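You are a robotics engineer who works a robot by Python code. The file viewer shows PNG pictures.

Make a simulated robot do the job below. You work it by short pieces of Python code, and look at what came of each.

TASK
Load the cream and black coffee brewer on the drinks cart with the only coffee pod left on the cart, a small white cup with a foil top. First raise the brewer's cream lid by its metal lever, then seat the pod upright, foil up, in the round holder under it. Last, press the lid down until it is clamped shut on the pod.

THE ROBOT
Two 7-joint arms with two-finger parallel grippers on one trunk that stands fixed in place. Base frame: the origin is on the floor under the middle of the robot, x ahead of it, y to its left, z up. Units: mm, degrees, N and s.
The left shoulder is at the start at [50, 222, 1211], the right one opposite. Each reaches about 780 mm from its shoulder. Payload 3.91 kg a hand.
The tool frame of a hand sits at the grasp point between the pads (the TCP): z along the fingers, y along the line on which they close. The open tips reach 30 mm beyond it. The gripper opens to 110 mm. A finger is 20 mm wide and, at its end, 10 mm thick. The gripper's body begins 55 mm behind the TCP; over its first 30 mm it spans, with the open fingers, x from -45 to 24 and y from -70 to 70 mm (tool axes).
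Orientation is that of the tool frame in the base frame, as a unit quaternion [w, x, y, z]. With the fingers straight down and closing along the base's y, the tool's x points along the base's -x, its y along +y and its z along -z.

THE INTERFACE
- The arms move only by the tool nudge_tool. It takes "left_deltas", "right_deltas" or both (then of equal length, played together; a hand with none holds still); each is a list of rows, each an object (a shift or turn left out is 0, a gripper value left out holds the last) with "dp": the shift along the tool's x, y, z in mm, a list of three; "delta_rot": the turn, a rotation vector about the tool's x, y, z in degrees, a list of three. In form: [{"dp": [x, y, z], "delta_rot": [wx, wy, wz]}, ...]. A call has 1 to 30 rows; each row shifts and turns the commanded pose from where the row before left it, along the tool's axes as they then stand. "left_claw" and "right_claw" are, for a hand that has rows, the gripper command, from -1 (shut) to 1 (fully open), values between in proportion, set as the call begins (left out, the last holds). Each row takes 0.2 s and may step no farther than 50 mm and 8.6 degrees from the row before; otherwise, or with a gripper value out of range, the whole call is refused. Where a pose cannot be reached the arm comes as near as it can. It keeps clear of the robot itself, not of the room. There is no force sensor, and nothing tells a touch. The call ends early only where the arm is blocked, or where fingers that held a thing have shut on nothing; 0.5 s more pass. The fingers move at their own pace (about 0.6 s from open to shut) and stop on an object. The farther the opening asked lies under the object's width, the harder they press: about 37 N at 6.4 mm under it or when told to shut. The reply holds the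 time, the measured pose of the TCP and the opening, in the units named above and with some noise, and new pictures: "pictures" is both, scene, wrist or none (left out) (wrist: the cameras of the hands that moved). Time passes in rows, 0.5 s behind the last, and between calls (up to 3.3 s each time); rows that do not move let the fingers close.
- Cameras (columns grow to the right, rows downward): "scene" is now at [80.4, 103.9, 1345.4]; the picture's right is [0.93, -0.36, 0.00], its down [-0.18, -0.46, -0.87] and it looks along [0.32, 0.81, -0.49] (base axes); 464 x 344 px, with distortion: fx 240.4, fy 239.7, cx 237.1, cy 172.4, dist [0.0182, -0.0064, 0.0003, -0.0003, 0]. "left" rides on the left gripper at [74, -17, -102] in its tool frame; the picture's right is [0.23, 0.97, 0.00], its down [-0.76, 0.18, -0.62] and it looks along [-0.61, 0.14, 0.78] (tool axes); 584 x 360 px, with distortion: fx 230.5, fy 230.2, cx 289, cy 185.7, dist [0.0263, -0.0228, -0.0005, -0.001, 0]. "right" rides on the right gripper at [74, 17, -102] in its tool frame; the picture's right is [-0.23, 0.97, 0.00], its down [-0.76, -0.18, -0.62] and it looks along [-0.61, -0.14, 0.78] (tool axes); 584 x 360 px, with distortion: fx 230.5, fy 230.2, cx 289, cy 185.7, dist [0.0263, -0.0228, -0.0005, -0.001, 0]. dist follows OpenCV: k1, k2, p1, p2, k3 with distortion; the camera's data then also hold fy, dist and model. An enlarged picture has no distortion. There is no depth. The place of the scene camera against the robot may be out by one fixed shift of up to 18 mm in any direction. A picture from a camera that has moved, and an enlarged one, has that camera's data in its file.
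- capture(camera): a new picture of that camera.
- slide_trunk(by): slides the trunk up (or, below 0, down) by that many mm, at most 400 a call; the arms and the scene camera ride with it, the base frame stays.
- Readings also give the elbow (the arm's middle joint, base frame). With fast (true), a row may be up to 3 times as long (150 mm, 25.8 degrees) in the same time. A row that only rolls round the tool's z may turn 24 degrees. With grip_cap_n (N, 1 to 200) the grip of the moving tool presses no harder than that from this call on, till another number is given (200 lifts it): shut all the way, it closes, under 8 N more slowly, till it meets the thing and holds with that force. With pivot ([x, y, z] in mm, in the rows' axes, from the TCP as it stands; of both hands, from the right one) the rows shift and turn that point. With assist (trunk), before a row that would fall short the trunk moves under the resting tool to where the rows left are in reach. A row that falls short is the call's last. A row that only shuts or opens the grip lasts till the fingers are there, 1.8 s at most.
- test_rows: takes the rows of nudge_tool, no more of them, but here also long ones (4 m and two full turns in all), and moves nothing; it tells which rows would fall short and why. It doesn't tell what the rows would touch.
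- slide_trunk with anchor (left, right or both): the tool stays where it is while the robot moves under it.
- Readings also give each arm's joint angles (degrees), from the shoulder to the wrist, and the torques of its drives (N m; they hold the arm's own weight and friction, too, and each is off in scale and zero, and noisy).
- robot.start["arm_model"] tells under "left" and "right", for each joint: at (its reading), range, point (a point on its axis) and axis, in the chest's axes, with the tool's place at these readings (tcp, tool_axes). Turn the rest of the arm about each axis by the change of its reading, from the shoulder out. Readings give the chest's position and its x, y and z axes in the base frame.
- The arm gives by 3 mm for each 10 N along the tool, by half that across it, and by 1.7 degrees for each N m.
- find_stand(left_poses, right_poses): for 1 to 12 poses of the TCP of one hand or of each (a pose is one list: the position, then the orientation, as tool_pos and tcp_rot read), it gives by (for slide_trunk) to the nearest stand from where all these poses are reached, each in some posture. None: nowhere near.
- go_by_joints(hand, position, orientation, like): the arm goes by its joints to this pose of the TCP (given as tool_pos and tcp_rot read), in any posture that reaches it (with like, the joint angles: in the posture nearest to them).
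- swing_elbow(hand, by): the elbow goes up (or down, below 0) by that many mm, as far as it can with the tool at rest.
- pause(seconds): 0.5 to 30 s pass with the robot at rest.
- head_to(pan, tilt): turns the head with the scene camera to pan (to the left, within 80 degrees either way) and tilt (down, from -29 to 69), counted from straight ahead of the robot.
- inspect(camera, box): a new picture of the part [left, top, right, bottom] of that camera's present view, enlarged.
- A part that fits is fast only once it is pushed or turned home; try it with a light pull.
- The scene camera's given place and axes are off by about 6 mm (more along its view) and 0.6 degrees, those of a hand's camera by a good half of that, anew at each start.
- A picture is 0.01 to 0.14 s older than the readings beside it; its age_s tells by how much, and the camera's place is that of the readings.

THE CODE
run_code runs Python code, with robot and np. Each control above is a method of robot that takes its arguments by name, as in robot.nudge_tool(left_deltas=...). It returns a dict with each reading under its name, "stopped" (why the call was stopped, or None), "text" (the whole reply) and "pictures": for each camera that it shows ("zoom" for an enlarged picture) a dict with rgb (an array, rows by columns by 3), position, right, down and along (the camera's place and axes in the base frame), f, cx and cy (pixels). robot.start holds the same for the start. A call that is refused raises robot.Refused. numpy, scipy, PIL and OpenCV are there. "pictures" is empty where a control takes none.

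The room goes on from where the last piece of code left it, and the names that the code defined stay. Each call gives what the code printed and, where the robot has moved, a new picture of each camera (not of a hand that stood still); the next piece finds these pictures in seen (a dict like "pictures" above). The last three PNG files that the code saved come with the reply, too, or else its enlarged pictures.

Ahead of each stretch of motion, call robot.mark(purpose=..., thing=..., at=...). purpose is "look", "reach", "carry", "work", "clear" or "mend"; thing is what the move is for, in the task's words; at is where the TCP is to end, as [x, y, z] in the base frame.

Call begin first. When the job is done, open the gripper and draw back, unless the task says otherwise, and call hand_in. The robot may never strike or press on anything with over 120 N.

Request:
begin()

```text
The code runs in /workdir/runs/start0.
clock: 0.0
left_tool_pos: [156.4, 231.3, 1382.3]
left_tcp_rot: [0.0, 0.001, 1.0, 0.0]
left_gripper_width: 110.0
left_joint angles: [22.7, 139.6, 37.5, 107.6, -15.3, 115.2, -135.1]
left_joint torques: [0.29, 3.31, 1.17, -4.86, 0.03, 0.01, -0.02]
left_elbow: [-25.7, 405.5, 1432.9]
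right_tool_pos: [274.5, 50.8, 1382.5]
right_tcp_rot: [0.0, 0.001, 1.0, 0.001]
right_gripper_width: 110.3
right_joint angles: [138.8, -0.1, -75.6, 68.6, -44.9, 115.2, -94.1]
right_joint torques: [7.23, 2.4, 3.53, -2.34, 0.15, -0.12, 0.07]
right_elbow: [243.2, -201.5, 1438.7]
trunk travel left (down, up): [-453.0, 29.0]
chest position: [0.7, 0.5, 1210.3]
chest axes: [[1.0, 0.0, 0.0], [0.0, 1.0, 0.0], [0.0, 0.0, 1.0]]
head pan, tilt: [68.7, 29.5]
at 0 s; pictures: scene, right, left
```

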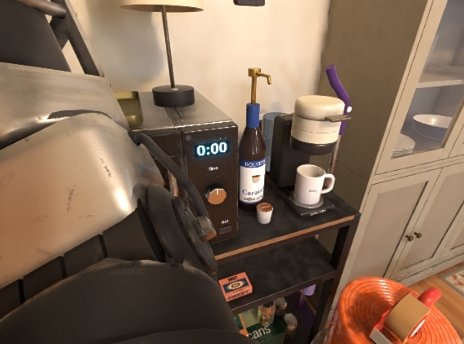

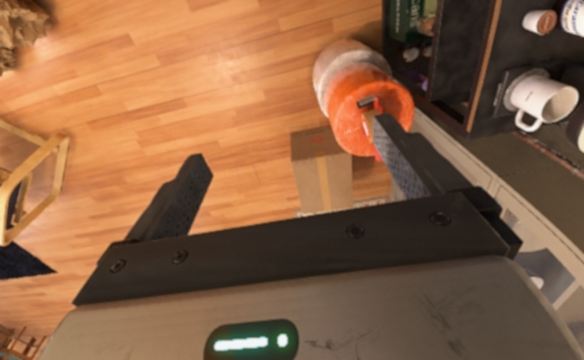

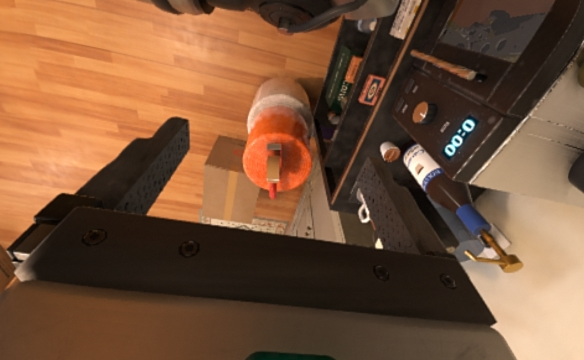

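```python
import json
from PIL import Image
s=robot.start
print(s.keys())
print(s['text'] if 'text' in s else '')
print(s['arm_model'])
for k,v in s['pictures'].items():
    print(k,{a:b for a,b in v.items() if a!='rgb'})
r=robot.inspect(camera='scene',box=[250,60,380,240])
z=r['pictures']['zoom'];print({a:b for a,b in z.items() if a!='rgb'},z['rgb'].shape)
Image.fromarray(z['rgb']).save('a.png')
Z1=z
```

```text
dict_keys(['stopped', 'text', 'clock', 'left_tool_pos', 'left_tcp_rot', 'left_gripper_width', 'left_joint angles', 'left_joint torques', 'left_elbow', 'right_tool_pos', 'right_tcp_rot', 'right_gripper_width', 'right_joint angles', 'right_joint torques', 'right_elbow', 'trunk travel left (down, up)', 'chest position', 'chest axes', 'head pan, tilt', 'pictures', 'arm_model'])
clock: 0.0
left_tool_pos: [156.4, 231.3, 1382.3]
left_tcp_rot: [0.0, 0.001, 1.0, 0.0]
left_gripper_width: 110.0
left_joint angles: [22.7, 139.6, 37.5, 107.6, -15.3, 115.2, -135.1]
left_joint torques: [0.29, 3.31, 1.17, -4.86, 0.03, 0.01, -0.02]
left_elbow: [-25.7, 405.5, 1432.9]
right_tool_pos: [274.5, 50.8, 1382.5]
right_tcp_rot: [0.0, 0.001, 1.0, 0.001]
right_gripper_width: 110.3
right_joint angles: [138.8, -0.1, -75.6, 68.6, -44.9, 115.2, -94.1]
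right_joint torques: [7.23, 2.4, 3.53, -2.34, 0.15, -0.12, 0.07]
right_elbow: [243.2, -201.5, 1438.7]
trunk travel left (down, up): [-453.0, 29.0]
chest position: [0.7, 0.5, 1210.3]
chest axes: [[1.0, 0.0, 0.0], [0.0, 1.0, 0.0], [0.0, 0.0, 1.0]]
head pan, tilt: [68.7, 29.5]
{'left': {'at': [22.7, 139.62, 37.53, 107.65, -15.3, 115.16, -135.11], 'range': [[-66.0, 170.0], [-23.0, 147.0], [-147.0, 147.0], [2.0, 144.0], [-164.0, 164.0], [-115.0, 115.0], [-172.0, 172.0]], 'point': [[50.0, 157.8, 0.0], [50.0, 222.2, 0.0], [23.8, 280.1, 62.7], [-25.9, 405.8, 222.5], [31.1, 356.4, 279.2], [156.7, 231.4, 362.6], [156.7, 231.3, 307.6]], 'axis': [[0.0, -1.0, 0.0], [0.9226, 0.0, 0.3859], [0.2939, -0.6479, -0.7028], [0.7603, 0.6041, -0.2389], [-0.6411, 0.6386, -0.4256], [0.7058, 0.7084, -0.0001], [-0.0002, 0.0004, 1.0]], 'slides': [False, False, False, False, False, False, False], 'tcp': [156.7, 231.3, 172.6], 'tool_axes': [[-1.0, 0.0, -0.0002], [0.0, 1.0, -0.0004], [0.0002, -0.0004, -1.0]]}, 'right': {'at': [138.8, -0.09, -75.62, 68.56, -44.88, 115.16, -94.12], 'range': [[-66.0, 170.0], [-23.0, 147.0], [-147.0, 147.0], [2.0, 144.0], [-164.0, 164.0], [-115.0, 115.0], [-172.0, 172.0]], 'point': [[50.0, -157.8, 0.0], [50.0, -222.2, 0.0], [108.8, -222.1, 67.2], [242.3, -202.4, 227.2], [262.0, -126.3, 279.3], [274.9, 50.3, 362.8], [274.9, 50.4, 307.8]], 'axis': [[0.0, -1.0, 0.0], [0.7524, 0.0, -0.6587], [0.6587, 0.0015, 0.7524], [-0.7285, -0.2484, 0.6384], [0.0659, 0.9022, 0.4263], [-0.9973, 0.0729, 0.0001], [0.0, 0.0013, -1.0]], 'slides': [False, False, False, False, False, False, False], 'tcp': [274.9, 50.6, 172.8], 'tool_axes': [[-1.0, 0.0011, 0.0], [0.0011, 1.0, 0.0013], [0.0, 0.0013, -1.0]]}}
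scene {'position': array([  80.4,  103.9, 1345.4]), 'right': array([ 0.9319, -0.3627,  0.    ]), 'down': array([-0.1785, -0.4585, -0.8706]), 'along': array([ 0.3158,  0.8113, -0.492 ]), 'f': 240.4, 'cx': 237.1, 'cy': 172.4, 'fy': 239.7, 'dist': array([ 0.0182, -0.0064,  0.0003, -0.0003,  0.    ]), 'model': 'radial', 'age_s': 0.043}
right {'position': array([ 201.1,   68.2, 1484. ]), 'right': array([2.263e-01, 9.740e-01, 8.000e-04]), 'down': array([ 0.7616, -0.1776,  0.6233]), 'along': array([ 0.6073, -0.1405, -0.782 ]), 'f': 230.5, 'cx': 289.0, 'cy': 185.7, 'fy': 230.2, 'dist': array([ 0.0263, -0.0228, -0.0005, -0.001 ,  0.    ]), 'model': 'radial', 'age_s': 0.043}
left {'position': array([  83.6,  214.8, 1486.9]), 'right': array([-2.264e-01,  9.741e-01, -7.000e-04]), 'down': array([0.7618, 0.1774, 0.6231]), 'along': array([ 0.607 ,  0.1405, -0.7822]), 'f': 230.5, 'cx': 289.0, 'cy': 185.7, 'fy': 230.2, 'dist': array([ 0.0263, -0.0228, -0.0005, -0.001 ,  0.    ]), 'model': 'radial', 'age_s': 0.052}
{'position': array([  80.4,  103.9, 1345.4]), 'right': array([ 0.9319, -0.3627,  0.    ]), 'down': array([-0.1785, -0.4585, -0.8706]), 'along': array([ 0.3158,  0.8113, -0.492 ]), 'f': 464.5, 'cx': 82.1, 'cy': 217.1, 'age_s': 0.043} (348, 464, 3)
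at 0 s; pictures: a.png
```

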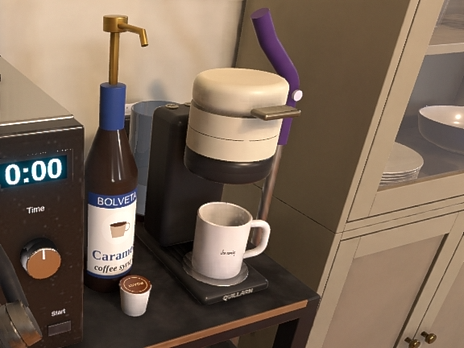

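```python
import cv2
from scipy.spatial.transform import Rotation as Rot
def zoom(cam,box,name=None,scale=2):
    r=robot.inspect(camera=cam,box=box)
    z=r['pictures']['zoom']
    if name:
        im=Image.fromarray(z['rgb']); im=im.resize((im.width*scale,im.height*scale),Image.LANCZOS); im.save(name)
    return z
def ray(c,u,v):
    fx=c['f'];fy=c.get('fy',fx)
    if 'dist' in c and c['dist'] is not None:
        K=np.array([[fx,0,c['cx']],[0,fy,c['cy']],[0,0,1.]])
        p=cv2.undistortPoints(np.array([[[u,v]]],float),K,np.array(c['dist'],float))[0,0]
    else: p=[(u-c['cx'])/fx,(v-c['cy'])/fy]
    d=np.array(c['along'])+p[0]*np.array(c['right'])+p[1]*np.array(c['down'])
    return np.array(c['position'],float),d/np.linalg.norm(d)
def proj(c,P):
    P=np.array(P,float)-c['position']
    x=P@c['right'];y=P@c['down'];z=P@c['along']
    x=x/z;y=y/z
    if 'dist' in c:
        k1,k2,p1,p2,k3=c['dist'];r2=x*x+y*y
        rad=1+k1*r2+k2*r2*r2+k3*r2**3
        x,y=x*rad+2*p1*x*y+p2*(r2+2*x*x),y*rad+p1*(r2+2*y*y)+2*p2*x*y
    return np.stack([c['cx']+c['f']*x,c['cy']+c.get('fy',c['f'])*y],-1)
def tri(*rays):
    A=np.zeros((3,3));b=np.zeros(3)
    for o,d in rays:
        M=np.eye(3)-np.outer(d,d);A+=M;b+=M@o
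    P=np.linalg.solve(A,b)
    return P,[round(float(np.linalg.norm(np.cross(P-o,d))),1) for o,d in rays]
def onz(r,z):
    o,d=r;return o+d*(z-o[2])/d[2]
np.set_printoptions(precision=2,suppress=True)
ZS=zoom('scene',[280,85,360,165],'a.png')
ZL=zoom('left',[340,120,440,230],'b.png')
ZR=zoom('right',[464,0,584,150],'c.png')
```

```text
at 0 s; pictures: a.png, b.png, c.png
```

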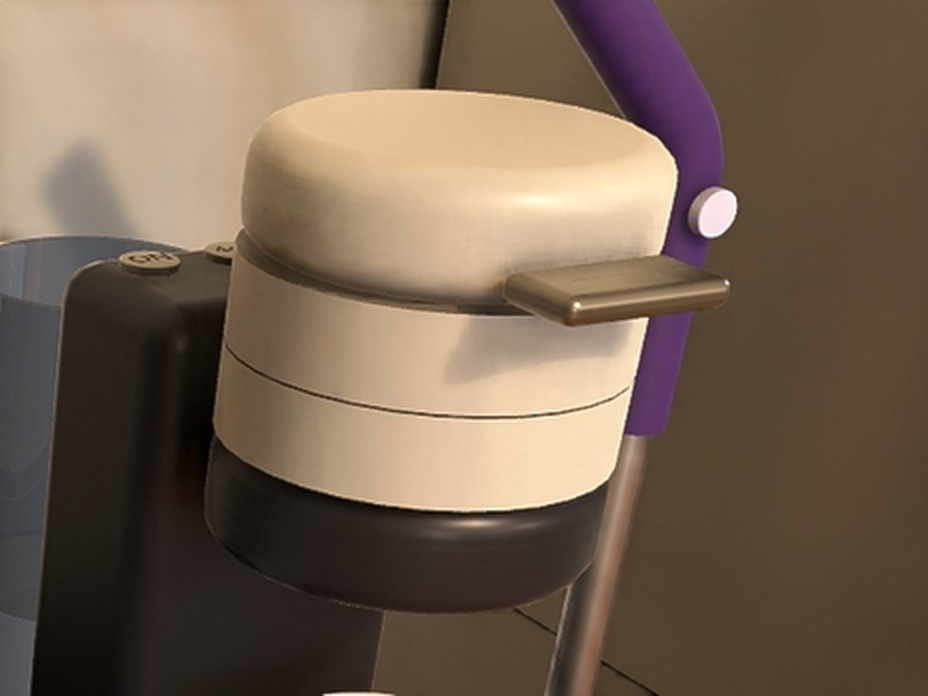

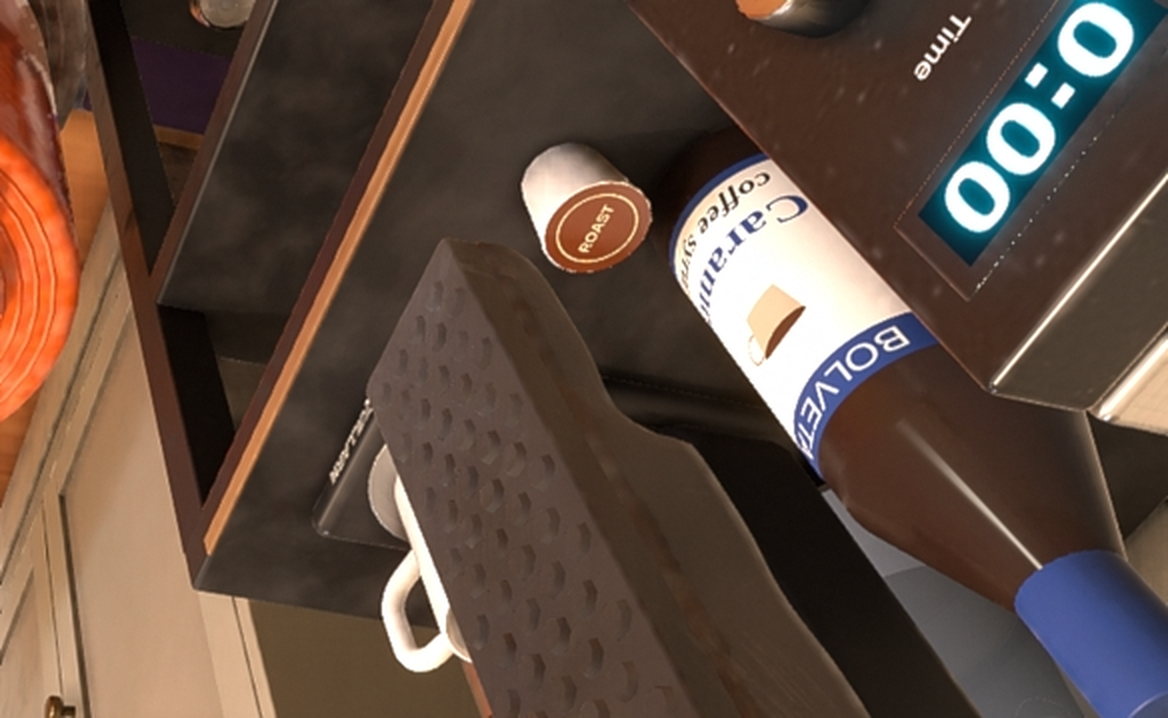

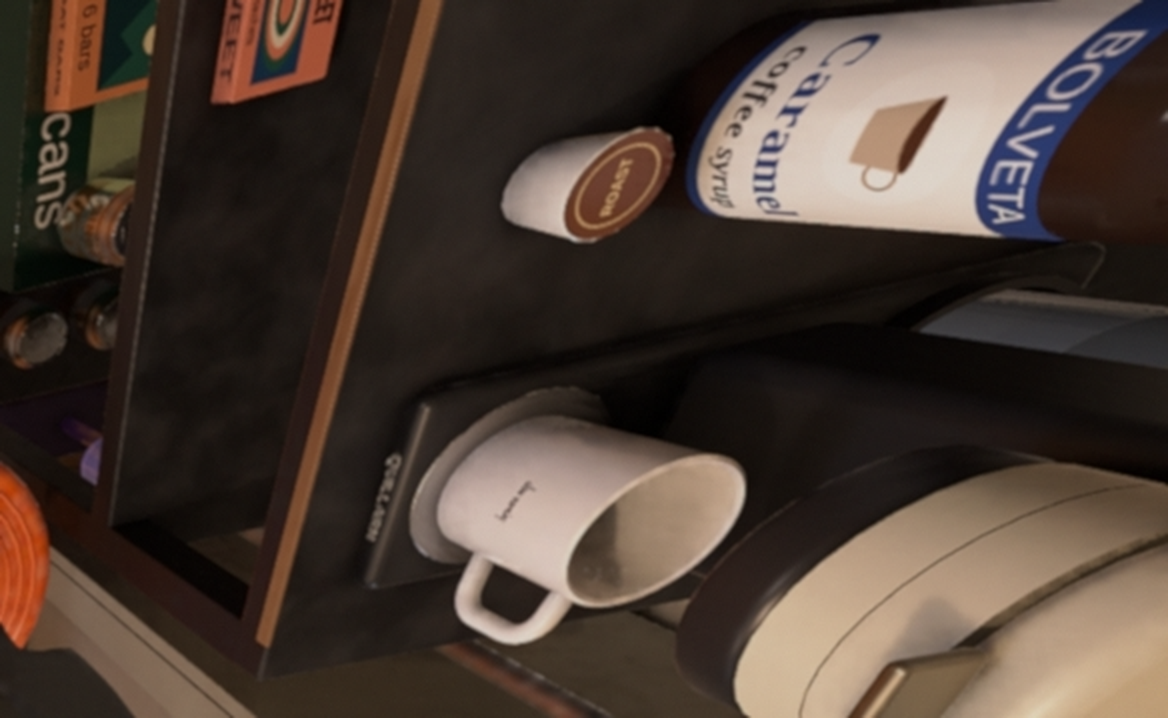

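```python
ZP=zoom('scene',[235,165,365,255],'a.png')
ZP2=zoom('scene',[245,195,285,230],'b.png')
ZR2=zoom('right',[524,90,584,200],'c.png')
def R2(c,u,v,s=2): return ray(c,(u+0.5)/s-0.5,(v+0.5)/s-0.5)
print(tri(R2(ZL,597,226),R2(ZR,619,185)))
print(tri(R2(ZL,207,553),R2(ZR,262,644)))
```

```text
(array([338.51, 562.35, 938.21]), [0.7, 0.7])
(array([583.16, 482.21, 900.3 ]), [3.1, 3.1])
at 0 s; pictures: a.png, b.png, c.png
```

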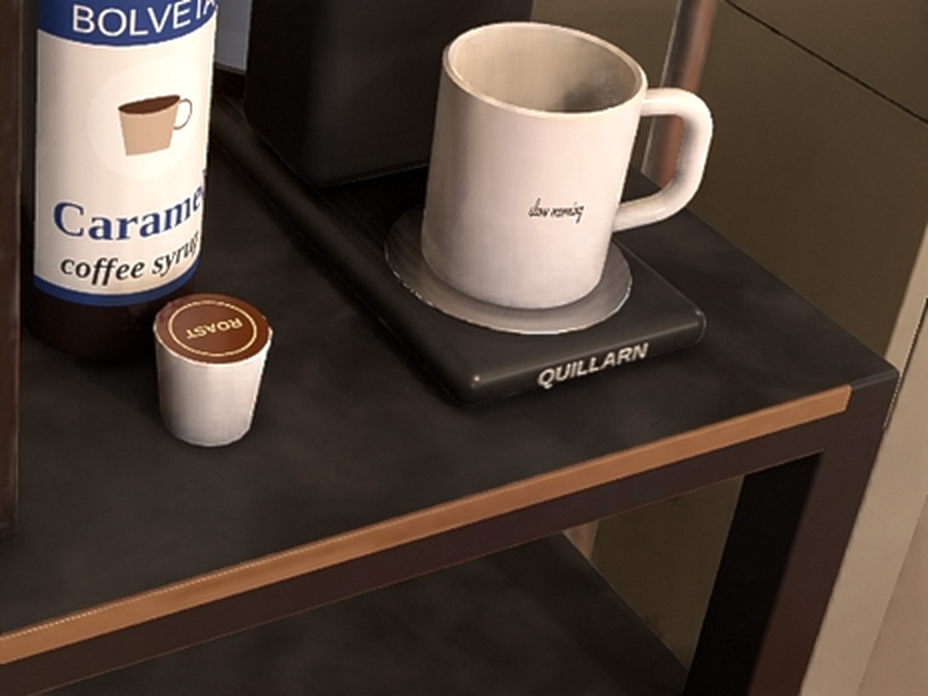

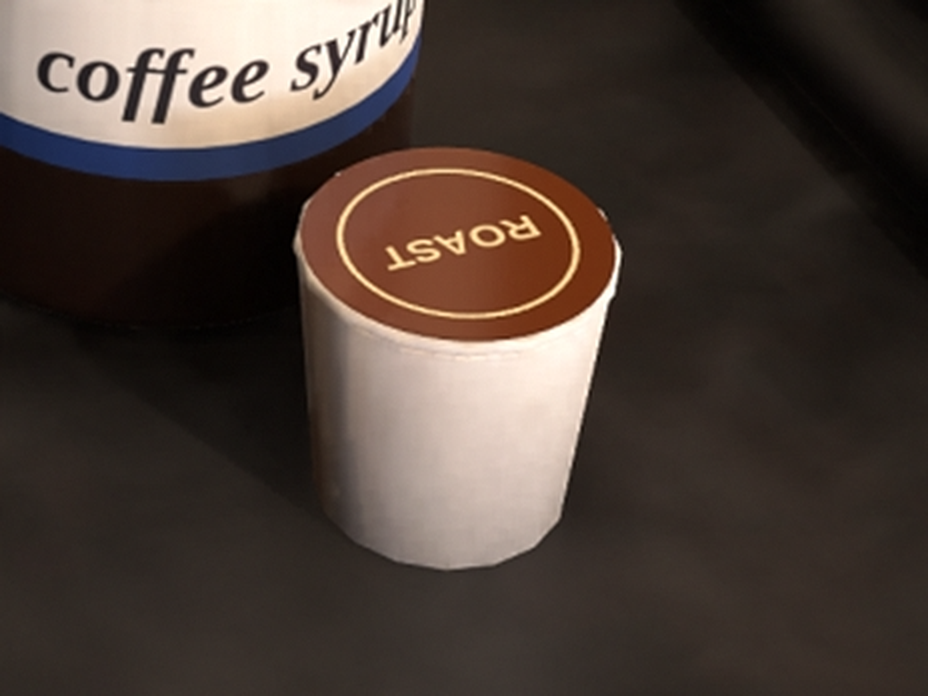

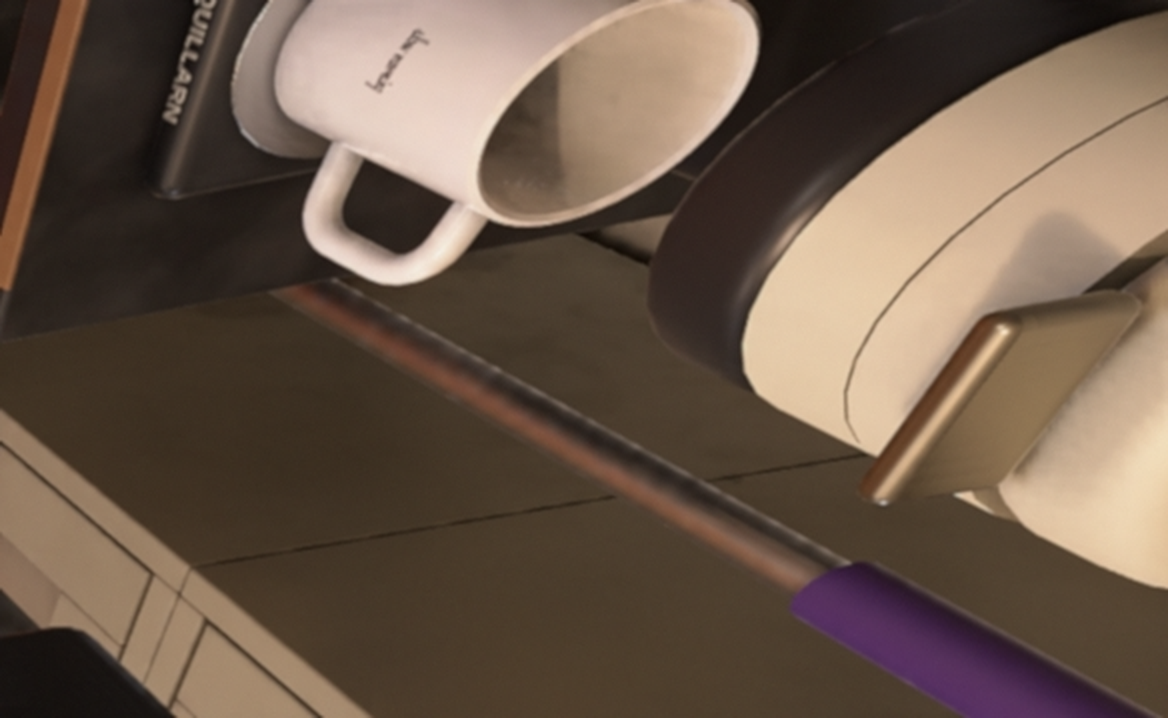

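```python
print('pod',tri(R2(ZL,597,226),R2(ZR,619,185),R2(ZP2,459,243)))
print('podSR',tri(R2(ZR,619,185),R2(ZP2,459,243)))
print('podSL',tri(R2(ZL,597,226),R2(ZP2,459,243)))
print('strip end',tri(R2(ZL,215,555),R2(ZR,271,645),R2(ZP,850,386)))
print('N',tri(R2(ZL,334,480),R2(ZR,372,540),R2(ZP,647,350)))
print('lever L',tri(R2(ZS,575,305),R2(ZR2,1003,328)))
print('lever R',tri(R2(ZS,727,287),R2(ZR2,884,500)))
print('lever rootL',tri(R2(ZS,507,276),R2(ZR2,1137,295)))
print('mug text',tri(R2(ZP,556,209),R2(ZR2,398,60)))
print('Q',tri(R2(ZP,544,377),R2(ZR,392,462)))
for p in [(850,386),(0,636),(400,518)]: print(onz(R2(ZP,*p),895))
for p in [(476,380),(697,314)]: print(onz(R2(ZP,*p),908))
```

```text
pod (array([336.55, 557.98, 944.73]), [0.9, 1.6, 1.2])
podSR (array([334.98, 553.27, 948.96]), [1.1, 1.1])
podSL (array([335.85, 557.57, 946.5 ]), [0.6, 0.6])
strip end (array([585.16, 486.69, 900.19]), [2.6, 2.4, 2.1])
N (array([515.1 , 523.64, 910.17]), [1.5, 1.6, 0.7])
lever L (array([ 455.73,  500.39, 1188.38]), [1.0, 1.0])
lever R (array([ 504.06,  501.66, 1188.04]), [0.0, 0.0])
lever rootL (array([ 451.14,  520.8 , 1190.52]), [1.1, 1.1])
mug text (array([470.68, 537.64, 979.12]), [1.1, 1.1])
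Q (array([463.31, 518.23, 914.04]), [1.7, 1.7])
[592.08 489.27 895.  ]
[225.76 491.78 895.  ]
[382.1  490.87 895.  ]
[442.72 534.45 908.  ]
[552.99 537.22 908.  ]
at 0 s; pictures: none, as the robot has not moved
```

```python
S0=robot.capture(camera='scene')['pictures']['scene']
L0=robot.capture(camera='left')['pictures']['left']
def save(c,name,scale=2):
    im=Image.fromarray(c['rgb']); im=im.resize((im.width*scale,im.height*scale),Image.LANCZOS); im.save(name)
ZW=zoom('scene',[110,0,400,260],'a.png',3)
ZL2=zoom('left',[400,60,584,300],'b.png')
ZH=zoom('scene',[270,100,310,130],'c.png')
```

```text
at 0 s; pictures: a.png, b.png, c.png
```

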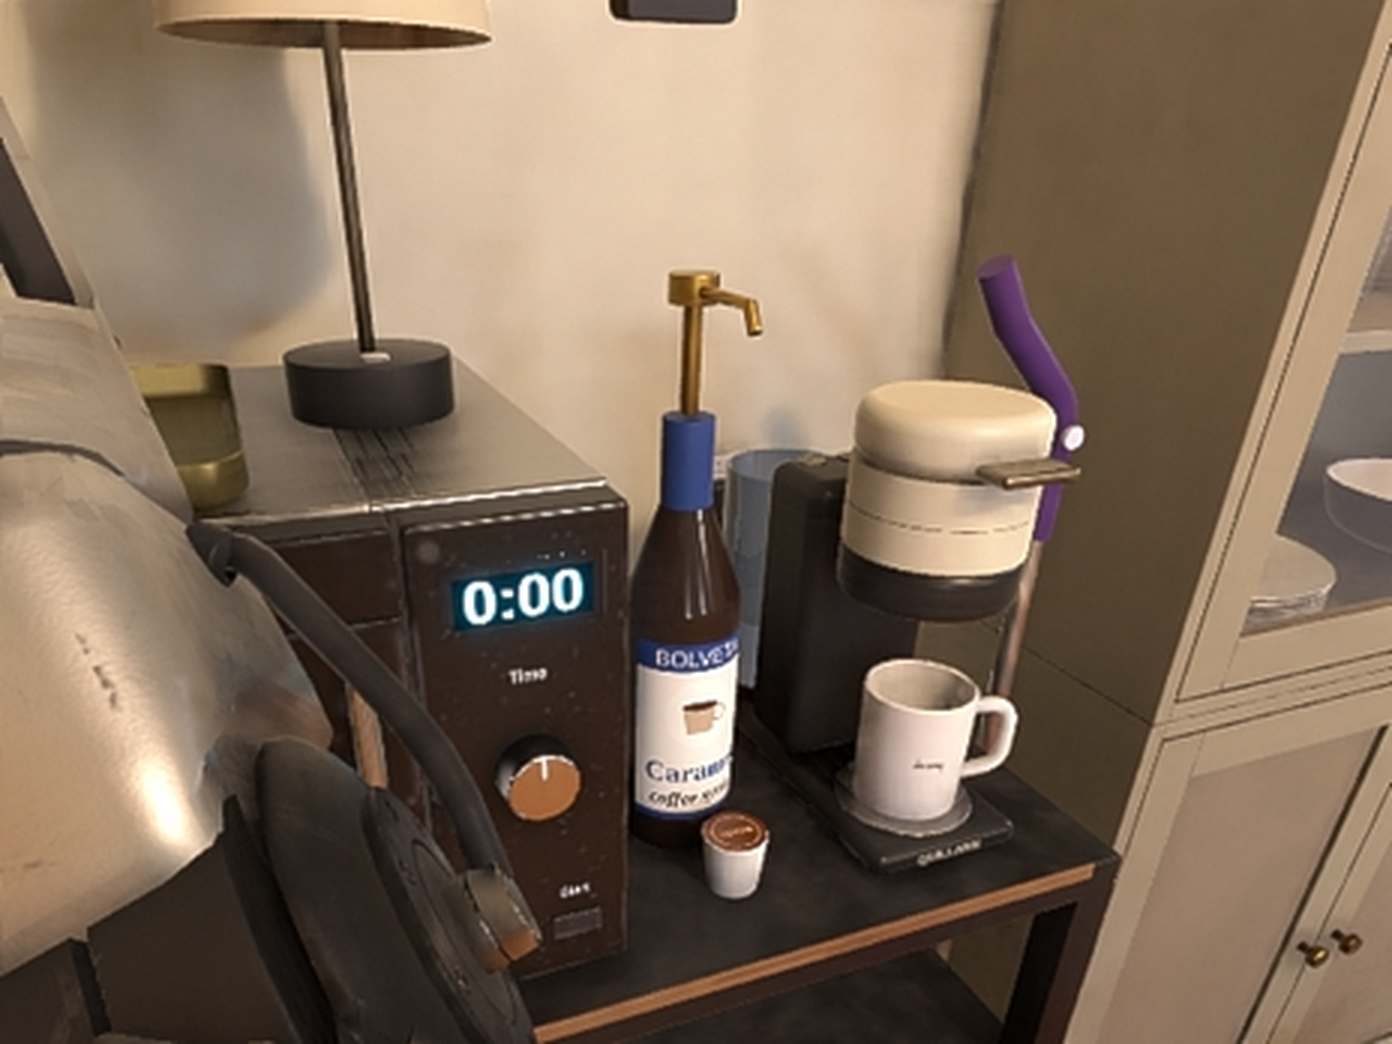

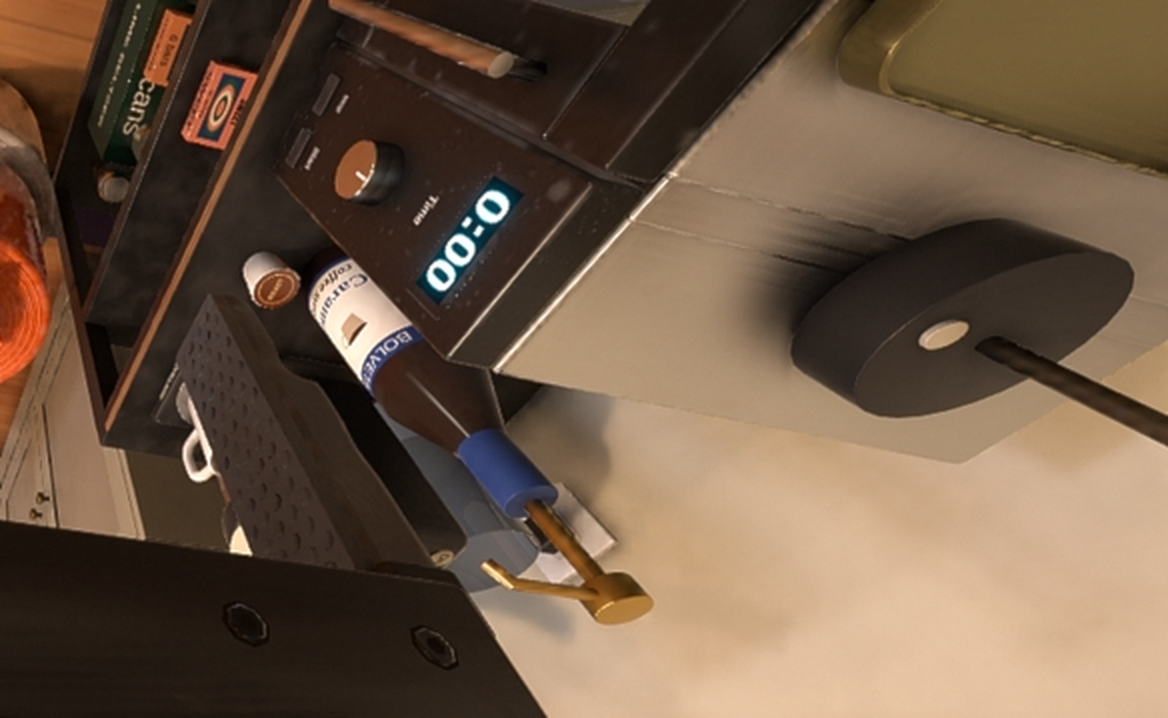

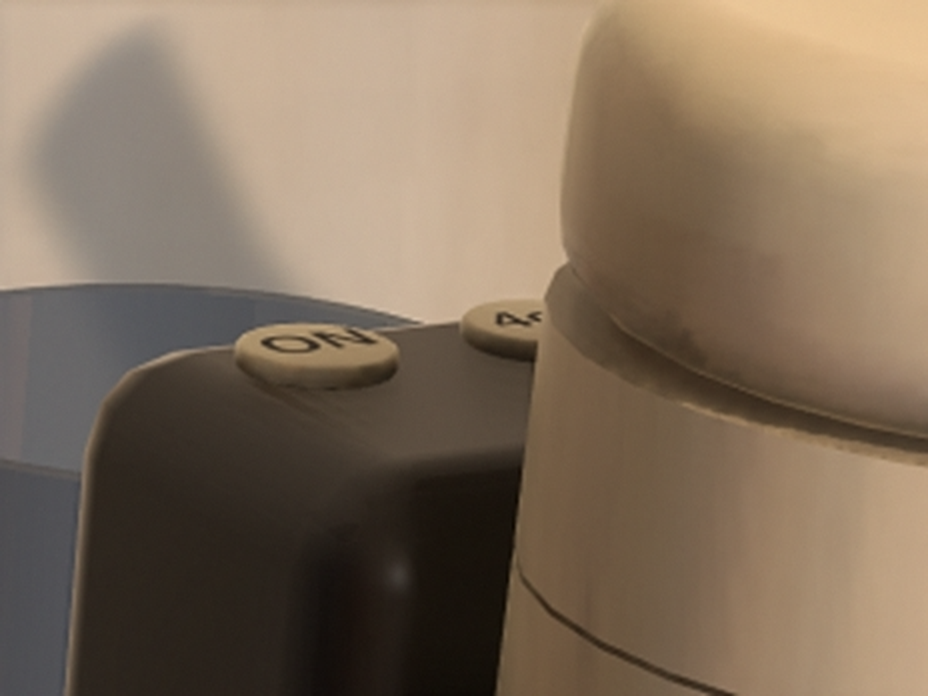

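```python
from scipy.optimize import least_squares
W=lambda u,v:R2(ZW,u,v,3)
print('mw top corner',tri(W(627,502),R2(ZL2,448,358)))
print('mw bottom corner',tri(W(626,948),R2(ZL2,275,172)))
print('knob',tri(W(545,785),R2(ZL2,356,169)))
print('pump top',tri(W(694,274),R2(ZL2,625,610)))
print('spout',tri(W(756,333),R2(ZL2,486,565)))
print('lamp',tri(W(366,351),R2(ZL2,988,346)))
print('ON',tri(W(815,459),R2(ZL2,443,559)))
print('handle',tri(W(345,680),R2(ZL2,500,63)))
def fitcircle(obs,x0):
    def res(p):
        out=[]
        th=np.linspace(0,2*np.pi,1441)
        P=np.stack([p[0]+p[3]*np.cos(th),p[1]+p[3]*np.sin(th),p[2]+0*th],1)
        for c,pts,s in obs:
            q=proj(c,P)
            for u,v in pts:
                pt=np.array([(u+.5)/s-.5,(v+.5)/s-.5])
                i=np.argmin(np.linalg.norm(q[:-1]-pt,axis=1))
                t=q[i+1]-q[i];t/=np.linalg.norm(t)
                d=pt-q[i]
                out.append((d[0]*t[1]-d[1]*t[0])/c['f']*np.linalg.norm(P[i]-c['position']))
        return np.array(out)
    r=least_squares(res,x0,diff_step=1e-4);return r.x,np.abs(r.fun).max()
print('seam',fitcircle([(ZS,[(226,346),(260,378),(330,402),(400,413),(480,417),(560,412),(610,399),(629,388)],2),(ZR2,[(858,440),(847,400),(870,330),(950,240),(1050,163),(1160,101)],2),(ZR,[(803,700),(850,633),(950,558),(1050,505),(1130,485)],2)],[480,580,1150,58]))
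print('cream bottom',fitcircle([(ZS,[(215,435),(260,473),(330,498),(400,509),(480,513),(560,502),(605,484)],2),(ZR2,[(743,350),(770,270),(850,180),(950,100),(1080,37)],2),(ZR,[(735,690),(780,612),(850,550),(950,492),(1040,464)],2)],[480,580,1120,58]))
print('pod top',fitcircle([(ZP2,[(298,235),(340,172),(440,147),(540,168),(617,250),(580,315),(480,342),(380,322),(320,283)],2),(ZR,[(565,215),(590,165),(640,128),(672,150),(650,205),(590,240)],2),(ZL,[(543,240),(570,195),(620,181),(651,210),(630,255),(580,272)],2)],[336,558,945,22]))
for p in [(325,512),(360,548),(410,566),(450,570),(490,566),(535,547),(561,517)]: print(onz(R2(ZP2,*p),900))
print('bottle base');
for p in [(30,325),(70,352),(120,360)]: print(onz(R2(ZP,*p),900))
print('mug rim',fitcircle([(ZP,[(443,55),(470,27),(530,22),(600,37),(647,80),(620,108),(560,117),(490,102)],2),(ZR,[(567,570),(600,505),(660,463),(720,455),(745,490),(710,555),(650,598),(595,607)],2)],[480,580,1020,40]))
```

```text
mw top corner (array([ 237.21,  509.  , 1200.95]), [1.6, 1.6])
mw bottom corner (array([242.44, 519.6 , 910.28]), [0.2, 0.2])
knob (array([ 185.33,  485.09, 1070.33]), [0.9, 0.9])
pump top (array([ 326.32,  636.66, 1282.17]), [2.5, 2.5])
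spout (array([ 329.2 ,  564.25, 1261.66]), [1.8, 1.8])
lamp (array([ 152.23,  705.44, 1241.34]), [0.7, 0.7])
ON (array([ 456.11,  700.44, 1147.03]), [3.5, 3.5])
handle (array([ 101.28,  465.78, 1156.66]), [2.0, 2.0])
seam (array([ 479.65,  581.25, 1149.56,   57.71]), np.float64(1.7790803343793762))
cream bottom (array([ 482.13,  584.52, 1121.08,   58.44]), np.float64(3.5411815602262706))
pod top (array([337.25, 557.73, 943.88,  21.3 ]), np.float64(4.570189263609008))
[321.14 562.73 900.  ]
[322.42 554.22 900.  ]
[327.22 548.4  900.  ]
[331.99 545.67 900.  ]
[337.49 544.4  900.  ]
[345.09 545.61 900.  ]
[351.39 549.83 900.  ]
bottle base
[295.8 640.5 900. ]
[304.45 617.85 900.  ]
[321.43 605.69 900.  ]
mug rim (array([ 480.67,  569.15, 1022.97,   37.58]), np.float64(4.00520823328886))
at 0 s; pictures: none, as the robot has not moved
```

```python
AM=robot.start['arm_model']['left']
q0=np.array(AM['at']);rng=np.array(AM['range']);PT=np.array(AM['point']);AX=np.array(AM['axis']);AX/=np.linalg.norm(AX,axis=1)[:,None]
chest=np.array(robot.start['chest position'])
def fk(q,ch=None):
    ch=chest if ch is None else ch
    R=np.eye(3);t=np.zeros(3);pts=[]
    for i in range(7):
        pts.append(R@PT[i]+t+ch)
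        Ri=Rot.from_rotvec(AX[i]*np.radians(q[i]-q0[i])).as_matrix()
        t=R@(PT[i]-Ri@PT[i])+t;R=R@Ri
    return R@np.array(AM['tcp'])+t+ch,R@np.array(AM['tool_axes']).T,np.array(pts)
def ori(yaw,pitch,roll=0):
    # yaw: heading of the fingers (90=+y); pitch: down positive; camera on top for roll=0
    y=np.radians(yaw);p=np.radians(pitch)
    z=np.array([np.cos(y)*np.cos(p),np.sin(y)*np.cos(p),-np.sin(p)])
    x=np.array([np.cos(y)*np.sin(p),np.sin(y)*np.sin(p),np.cos(p)])
    return np.stack([x,np.cross(z,x),z],1)@Rot.from_euler('z',roll,degrees=True).as_matrix()
def quat(R):
    q=Rot.from_matrix(R).as_quat();return [float(q[3]),float(q[0]),float(q[1]),float(q[2])]
def mat(q): return Rot.from_quat([q[1],q[2],q[3],q[0]]).as_matrix()
def ik(P,R,qi,ch=None,w=0.02):
    def res(q):
        p,r,_=fk(q,ch)
        return np.r_[p-P,200*Rot.from_matrix(r@R.T).as_rotvec(),w*(q-qi)]
    r=least_squares(res,np.clip(qi,rng[:,0]+.1,rng[:,1]-.1),bounds=(rng[:,0],rng[:,1]))
    return r.x,np.linalg.norm(r.fun[:6])
def allik(P,R,n=40,ch=None):
    out=[];g=np.random.default_rng(0)
    for k in range(n):
        q,e=ik(np.array(P,float),R,g.uniform(rng[:,0],rng[:,1]),ch,0.002)
        if e<1: out.append(q)
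    out.sort(key=lambda q:fk(q,ch)[2][3][2])
    return out
np.set_printoptions(precision=1,suppress=True,linewidth=150)
for name,P,R in [('lever',[480,480,1165],ori(80,-10)),('pod',[336,550,945],ori(80,45)),('holder',[478,572,1210],ori(70,45))]:
    print(name)
    for q in allik(P,R,24): print(q,fk(q)[2][3])
```

```text
lever
[ 29.4  12.4   2.8  99.  101.   75.2  52.4] [210.6 287.6 967. ]
[  33.8   -8.2   21.5   99.   -96.8  -53.6 -128.5] [230.6 187.6 975. ]
[  41.6  -21.6   37.2   99.  -114.   -38.3 -122.7] [ 249.2  124.5 1010.5]
[  42.8  -23.    39.3   99.  -116.7  -36.6 -121.3] [ 251.6  118.  1016.2]
[  34.8   38.7  -23.9   99.   -56.  -100.8 -117.2] [ 201.1  402.4 1025.8]
[  49.    52.3  -49.1   99.   -38.  -113.5 -104.9] [ 205.8  448.8 1092.8]
[  52.2   53.8  -53.9   99.   -35.  -115.  -102.6] [ 207.1  453.3 1103.8]
[ 52.2  53.8 -54.   99.  145.1 115.   77.4] [ 207.1  453.4 1104. ]
[ 52.2  53.8 -54.   99.  145.1 115.   77.4] [ 207.1  453.4 1104. ]
[114.8 -23.  140.6  98.9  95.7 -54.8 -21.3] [ 310.3  118.  1313.4]
[114.8 -23.  140.6  98.9  95.7 -54.8 -21.3] [ 310.3  118.  1313.4]
[114.8 -23.  140.6  98.9  95.7 -54.8 -21.3] [ 310.3  118.  1313.4]
[118.5 -18.4 147.   98.9  90.6 -60.7 -20.9] [ 310.   139.2 1331.8]
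[ -54.6  146.6   17.4   99.  -137.3  110.8  138.4] [ 267.   381.5 1340.6]
[ -54.5  147.    17.    99.    43.1 -110.5  -41.3] [ 267.6  379.9 1341.5]
[ -54.5  147.    17.    99.  -136.8  110.5  138.7] [ 267.5  380.  1341.6]
pod
[  3.3  17.6  29.2 114.2 159.3  95.7  44.8] [ 84.2 321.7 930.9]
[ 29.5 -11.9  55.9 114.2 136.5  73.5  10.6] [205.7 177.7 959.5]
[-13.1  54.1  11.7 114.2  10.6 -99.4 -95.1] [  30.9  466.2 1039.1]
[ -15.5   60.9    9.   114.2 -164.    97.7   91.9] [  31.8  484.2 1068. ]
[ -15.5   60.9    9.   114.2 -164.    97.7   91.9] [  31.8  484.2 1068. ]
[-17.   65.9   7.  114.2  19.8 -96.2 -83.1] [  34.8  495.4 1090.4]
[ 86.9 -17.4 113.6 114.2 -46.9 -29.1 139.2] [ 339.3  151.  1186.8]
[ 37.4  89.4 -63.8 114.2  35.3 -84.7 -61.5] [  70.6  520.1 1198.9]
[ 115.6   89.1 -142.7  114.2 -144.2   84.1  119.4] [  72.7  520.1 1203.3]
[ 95.3 -13.2 122.  114.2 141.5  22.6 -56.6] [ 344.1  171.3 1226.7]
[ -33.    99.6   -0.   114.2 -139.7   78.5  126.6] [  94.4  516.2 1240.9]
[ -34.1  107.    -4.   114.2 -136.4   73.3  132.4] [ 115.3  507.7 1270. ]
[104.7  -6.2 131.5 114.2 164.   17.  -88.2] [ 341.8  205.3 1272.8]
[104.7  -6.2 131.5 114.2 164.   17.  -88.2] [ 341.8  205.3 1272.8]
[107.4  -3.7 134.3 114.2  -5.7 -16.3  78.6] [ 339.2  217.8 1286. ]
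[119.9  11.6 147.  114.2  39.1 -23.   18.4] [ 310.   293.2 1339.9]
[ 119.9   11.7  147.   114.2 -140.9   23.  -161.7] [ 309.8  293.4 1340. ]
[ 119.9   11.7  147.   114.2 -140.9   23.  -161.7] [ 309.8  293.4 1340. ]
[ 119.9   11.7  147.   114.2 -140.9   23.  -161.7] [ 309.8  293.4 1340. ]
holder
[ 69.6  10.8  31.9  84.1 127.7  97.6   5.5] [ 328.7  288.9 1124.9]
[ 74.5   4.2  40.6  84.1 118.2  90.5   0.9] [ 339.8  257.4 1145.7]
[  65.1   55.9  -22.    84.1 -164.   113.    51.5] [ 215.6  464.8 1154. ]
[  65.1   55.9  -22.    84.1 -164.   113.    51.5] [ 215.6  464.8 1154. ]
[92.7 -9.1 67.6 84.1 93.9 68.1 -5.6] [ 346.8  193.8 1231.9]
[111.9 -12.3  93.4  84.1  70.6  48.6  -2.5] [ 324.9  178.7 1319.2]
[-31.5 119.   33.1  84.1  70.  -83.4 -97.6] [ 145.3  477.8 1332.6]
[ 148.5   61.  -147.    84.1 -110.    83.4   82.4] [ 145.2  477.8 1332.8]
[ 148.5   61.  -147.    84.1 -110.    83.4   82.4] [ 145.2  477.8 1332.8]
[ -28.9  121.2   27.9   84.1 -107.3   80.9   83.3] [ 144.4  472.5 1343.6]
[ -28.6  121.5   27.2   84.1 -106.9   80.5   83.4] [ 144.4  471.7 1345.2]
[ 125.3   -9.4  111.3   84.1 -132.2  -36.7 -172. ] [ 297.1  192.4 1375.7]
[ 125.3   -9.4  111.3   84.1 -132.2  -36.7 -172. ] [ 297.1  192.4 1375.7]
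[-23.1 130.6  11.7  84.1  83.4 -70.8 -94.5] [ 146.   445.9 1383.7]
[-22.1 135.2   5.7  84.1  88.4 -66.  -94.2] [ 149.1  430.9 1399.9]
[ 136.5   -3.1  127.3   84.1 -164.   -29.6 -151.3] [ 264.5  222.5 1418.3]
at 0 s; pictures: none, as the robot has not moved
```

```python
cur={'P':np.array(robot.start['left_tool_pos']),'R':mat(robot.start['left_tcp_rot']),'q':np.array(robot.start['left_joint angles'])}
def rows_from(poses,P=None,R=None):
    P=cur['P'] if P is None else P;R=cur['R'] if R is None else R
    rows=[]
    for p,r in poses:
        rows.append({'dp':[float(a) for a in R.T@(np.array(p)-P)],'delta_rot':[float(a) for a in np.degrees(Rot.from_matrix(R.T@r).as_rotvec())]})
        P,R=np.array(p,float),r
    return rows
def line(P1,R1,P0=None,R0=None,step=30,astep=7,n=None):
    P0=cur['P'] if P0 is None else np.array(P0,float);R0=cur['R'] if R0 is None else R0
    P1=np.array(P1,float);rv=Rot.from_matrix(R0.T@R1).as_rotvec()
    n=n or int(max(1,np.ceil(np.linalg.norm(P1-P0)/step),np.ceil(np.degrees(np.linalg.norm(rv))/astep)))
    return [(P0+(P1-P0)*t,R0@Rot.from_rotvec(rv*t).as_matrix()) for t in np.arange(1,n+1)/n]
def sim(poses,q=None,every=1):
    q=cur['q'] if q is None else q
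    for i,(p,r) in enumerate(poses):
        q,e=ik(p,r,q,w=0.05)
        if i%every==0 or i==len(poses)-1: print(i,p,q,'elb',fk(q)[2][3],'e%.1f'%e)
    return q
Rpre=ori(75,5,180);Ppre=np.array([460,415,1171.])
ps=line(Ppre,Rpre)
qe=sim(ps)
t=robot.test_rows(left_deltas=rows_from(ps));print(t)
for a in np.linspace(0,1,9):
    p,r,pts=fk(q0+(qe-q0)*a);print(p,pts[3],pts[5])
```

```text
0 [ 175.4  242.8 1369.1] [  23.4  139.    36.1  110.9  -21.9  111.8 -133.9] elb [ -26.8  409.  1430. ] e0.0
1 [ 194.4  254.3 1355.9] [  23.9  138.7   34.4  114.3  -28.5  108.2 -132.2] elb [ -27.6  410.7 1428.2] e0.0
2 [ 213.3  265.7 1342.7] [  24.1  138.7   32.5  117.7  -35.   104.2 -129.7] elb [ -28.   411.3 1427.6] e0.0
3 [ 232.3  277.2 1329.5] [  24.   139.    30.4  121.3  -41.5   99.9 -126.3] elb [ -27.4  410.5 1428.5] e0.0
4 [ 251.3  288.7 1316.3] [  23.3  139.7   28.1  124.7  -48.1   95.4 -122.1] elb [ -25.4  407.9 1431.4] e0.0
5 [ 270.2  300.2 1303.1] [  22.   141.    25.7  128.   -55.    90.9 -116.7] elb [ -21.1  403.2 1436.6] e0.0
6 [ 289.2  311.7 1289.9] [  19.7  142.9   23.3  131.   -62.2   86.5 -110.1] elb [ -13.5  396.1 1444.4] e0.0
7 [ 308.2  323.1 1276.7] [  16.3  145.3   21.   133.3  -69.9   82.5 -102.2] elb [  -1.   386.3 1454.3] e0.0
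8 [ 327.2  334.6 1263.4] [ 11.1 147.   19.6 134.9 -78.4  80.6 -92.5] elb [  20.3  379.2 1462.4] e0.0
9 [ 346.1  346.1 1250.2] [  4.1 147.   19.7 135.5 -87.7  82.3 -82.1] elb [  51.3  379.2 1464.2] e0.0
10 [ 365.1  357.6 1237. ] [ -3.8 147.   19.9 134.9 -96.5  85.6 -72.3] elb [  86.2  379.1 1461.8] e0.0
11 [ 384.1  369.1 1223.8] [ -12.2  147.    20.2  132.9 -104.2   89.9  -63.5] elb [ 122.6  379.  1453.9] e0.0
12 [ 403.1  380.6 1210.6] [ -20.8  147.    20.8  129.6 -110.8   94.8  -56.2] elb [ 158.1  378.9 1440.6] e0.0
13 [ 422.1  392.  1197.4] [ -29.3  147.    21.7  125.  -116.3   99.8  -50.2] elb [ 191.   378.6 1422.3] e0.0
14 [ 441.   403.5 1184.2] [ -37.6  147.    23.   119.1 -121.1  104.5  -45.5] elb [ 220.3  378.3 1400. ] e0.0
15 [ 460.  415. 1171.] [ -45.9  147.    24.9  111.9 -125.4  108.6  -42. ] elb [ 245.7  377.8 1374.3] e0.0
{'stopped': None, 'text': 'every row is in reach', 'every row is in reach': '', 'pictures': {}}
[ 157.4  231.8 1382.9] [ -25.2  406.3 1432.8] [ 157.4  231.9 1572.9]
[ 212.6  262.7 1360.6] [   8.5  402.8 1444.3] [ 216.1  230.9 1547.9]
[ 260.2  296.2 1335.6] [  43.9  399.3 1450.6] [ 269.3  230.2 1513.6]
[ 301.5  329.7 1310.1] [  80.2  395.8 1451.4] [ 315.7  229.9 1471.1]
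[ 338.   360.6 1284.8] [ 116.6  392.3 1446.7] [ 354.   229.8 1421.7]
[ 371.6  386.4 1259.8] [ 152.2  388.7 1436.4] [ 383.2  230.  1367. ]
[ 403.2  405.  1233.7] [ 186.1  385.1 1420.7] [ 402.6  230.4 1308.6]
[ 433.   414.9 1204.8] [ 217.5  381.4 1399.9] [ 412.   231.2 1248.3]
[ 460.  415. 1171.] [ 245.7  377.8 1374.3] [ 411.1  232.2 1187.7]
at 0 s; pictures: scene
```

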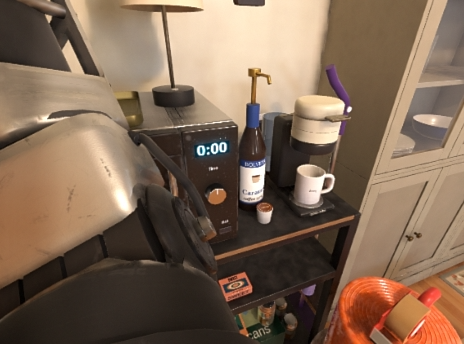

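```python
LOG=[]
def upd(r,quiet=False):
    global chest
    cur['P']=np.array(r['left_tool_pos']);cur['R']=mat(r['left_tcp_rot']);cur['q']=np.array(r['left_joint angles'])
    cur['tau']=np.array(r['left_joint torques']);cur['w']=r['left_gripper_width']
    if 'chest position' in r: chest=np.array(r['chest position'])
    LOG.append(dict(cur))
    z=cur['R'][:,2]
    if not quiet: print('stopped',r['stopped'],'t',r['clock'],'P',cur['P'],'yaw %.1f pitch %.1f'%(np.degrees(np.arctan2(z[1],z[0])),np.degrees(-np.arcsin(z[2]))),'w',cur['w'],'\n q',cur['q'],'elbow',r['left_elbow'],'tau',list(cur['tau'].round(2).tolist()),'chest',chest)
cmd={'P':cur['P'].copy(),'R':cur['R'].copy()}
def go(poses,**kw):
    r=robot.nudge_tool(left_deltas=rows_from(poses,cmd['P'],cmd['R']),**kw)
    upd(r)
    if r['stopped']: 
        print(r['text']);cmd['P']=cur['P'].copy();cmd['R']=cur['R'].copy()
    else: cmd['P']=np.array(poses[-1][0],float);cmd['R']=poses[-1][1]
    return r
Rpre=ori(78,8,180);Ppre=np.array([462,420,1172.])
robot.mark(purpose='reach',thing="the brewer's metal lever",at=[474,485,1168])
r=go(line(Ppre,Rpre),left_claw=-1)
print(r['text'])
```

```text
stopped None t 3.7 P [ 464.1  422.5 1172.7] yaw 78.0 pitch 8.1 w 0.0 
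 q [ -47.4  144.1   28.9  108.3 -124.6  109.6  -45.7] elbow [245.7, 390.2, 1368.7] tau [14.15, 2.43, 2.86, -2.39, -0.57, 0.56, 0.03] chest [   0.6    0.6 1210.4]
clock: 3.7
left_tool_pos: [464.1, 422.5, 1172.7]
left_tcp_rot: [0.51, -0.476, 0.586, 0.412]
left_gripper_width: 0.0
left_joint angles: [-47.4, 144.1, 28.9, 108.3, -124.6, 109.6, -45.7]
left_joint torques: [14.15, 2.43, 2.86, -2.39, -0.57, 0.56, 0.03]
left_elbow: [245.7, 390.2, 1368.7]
right_tool_pos: [274.6, 51.0, 1382.6]
right_tcp_rot: [0.0, 0.001, 1.0, 0.001]
right_gripper_width: 110.3
right_joint angles: [138.8, -0.1, -75.6, 68.6, -44.9, 115.2, -94.1]
right_joint torques: [6.89, 2.56, 3.46, -2.16, 0.19, -0.13, 0.09]
right_elbow: [243.2, -201.5, 1438.7]
left joints allow a turn about the tool's z of: [120.0, -220.0]
trunk travel left (down, up): [-453.0, 29.0]
chest position: [0.6, 0.6, 1210.4]
chest axes: [[1.0, 0.0, 0.0001], [0.0, 1.0, -0.0001], [-0.0001, 0.0001, 1.0]]
head pan, tilt: [68.7, 29.5]
at 4 s; pictures: scene, left
```

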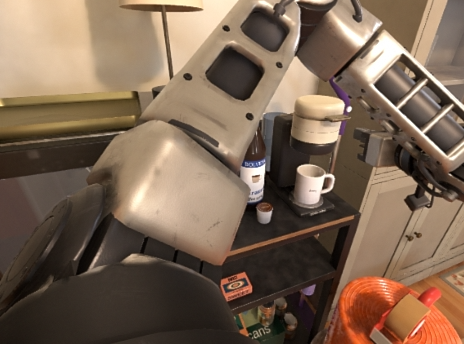

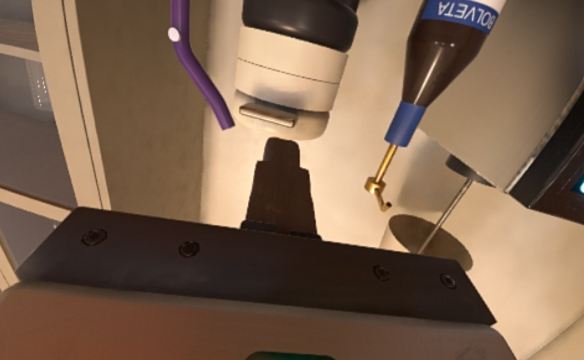

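```python
H1=zoom('left',[215,20,375,160],'a.png')
S1=zoom('scene',[315,102,360,136],'b.png')
print(H1['position'])
```

```text
[ 459.2  309.1 1114.7]
at 4 s; pictures: a.png, b.png
```

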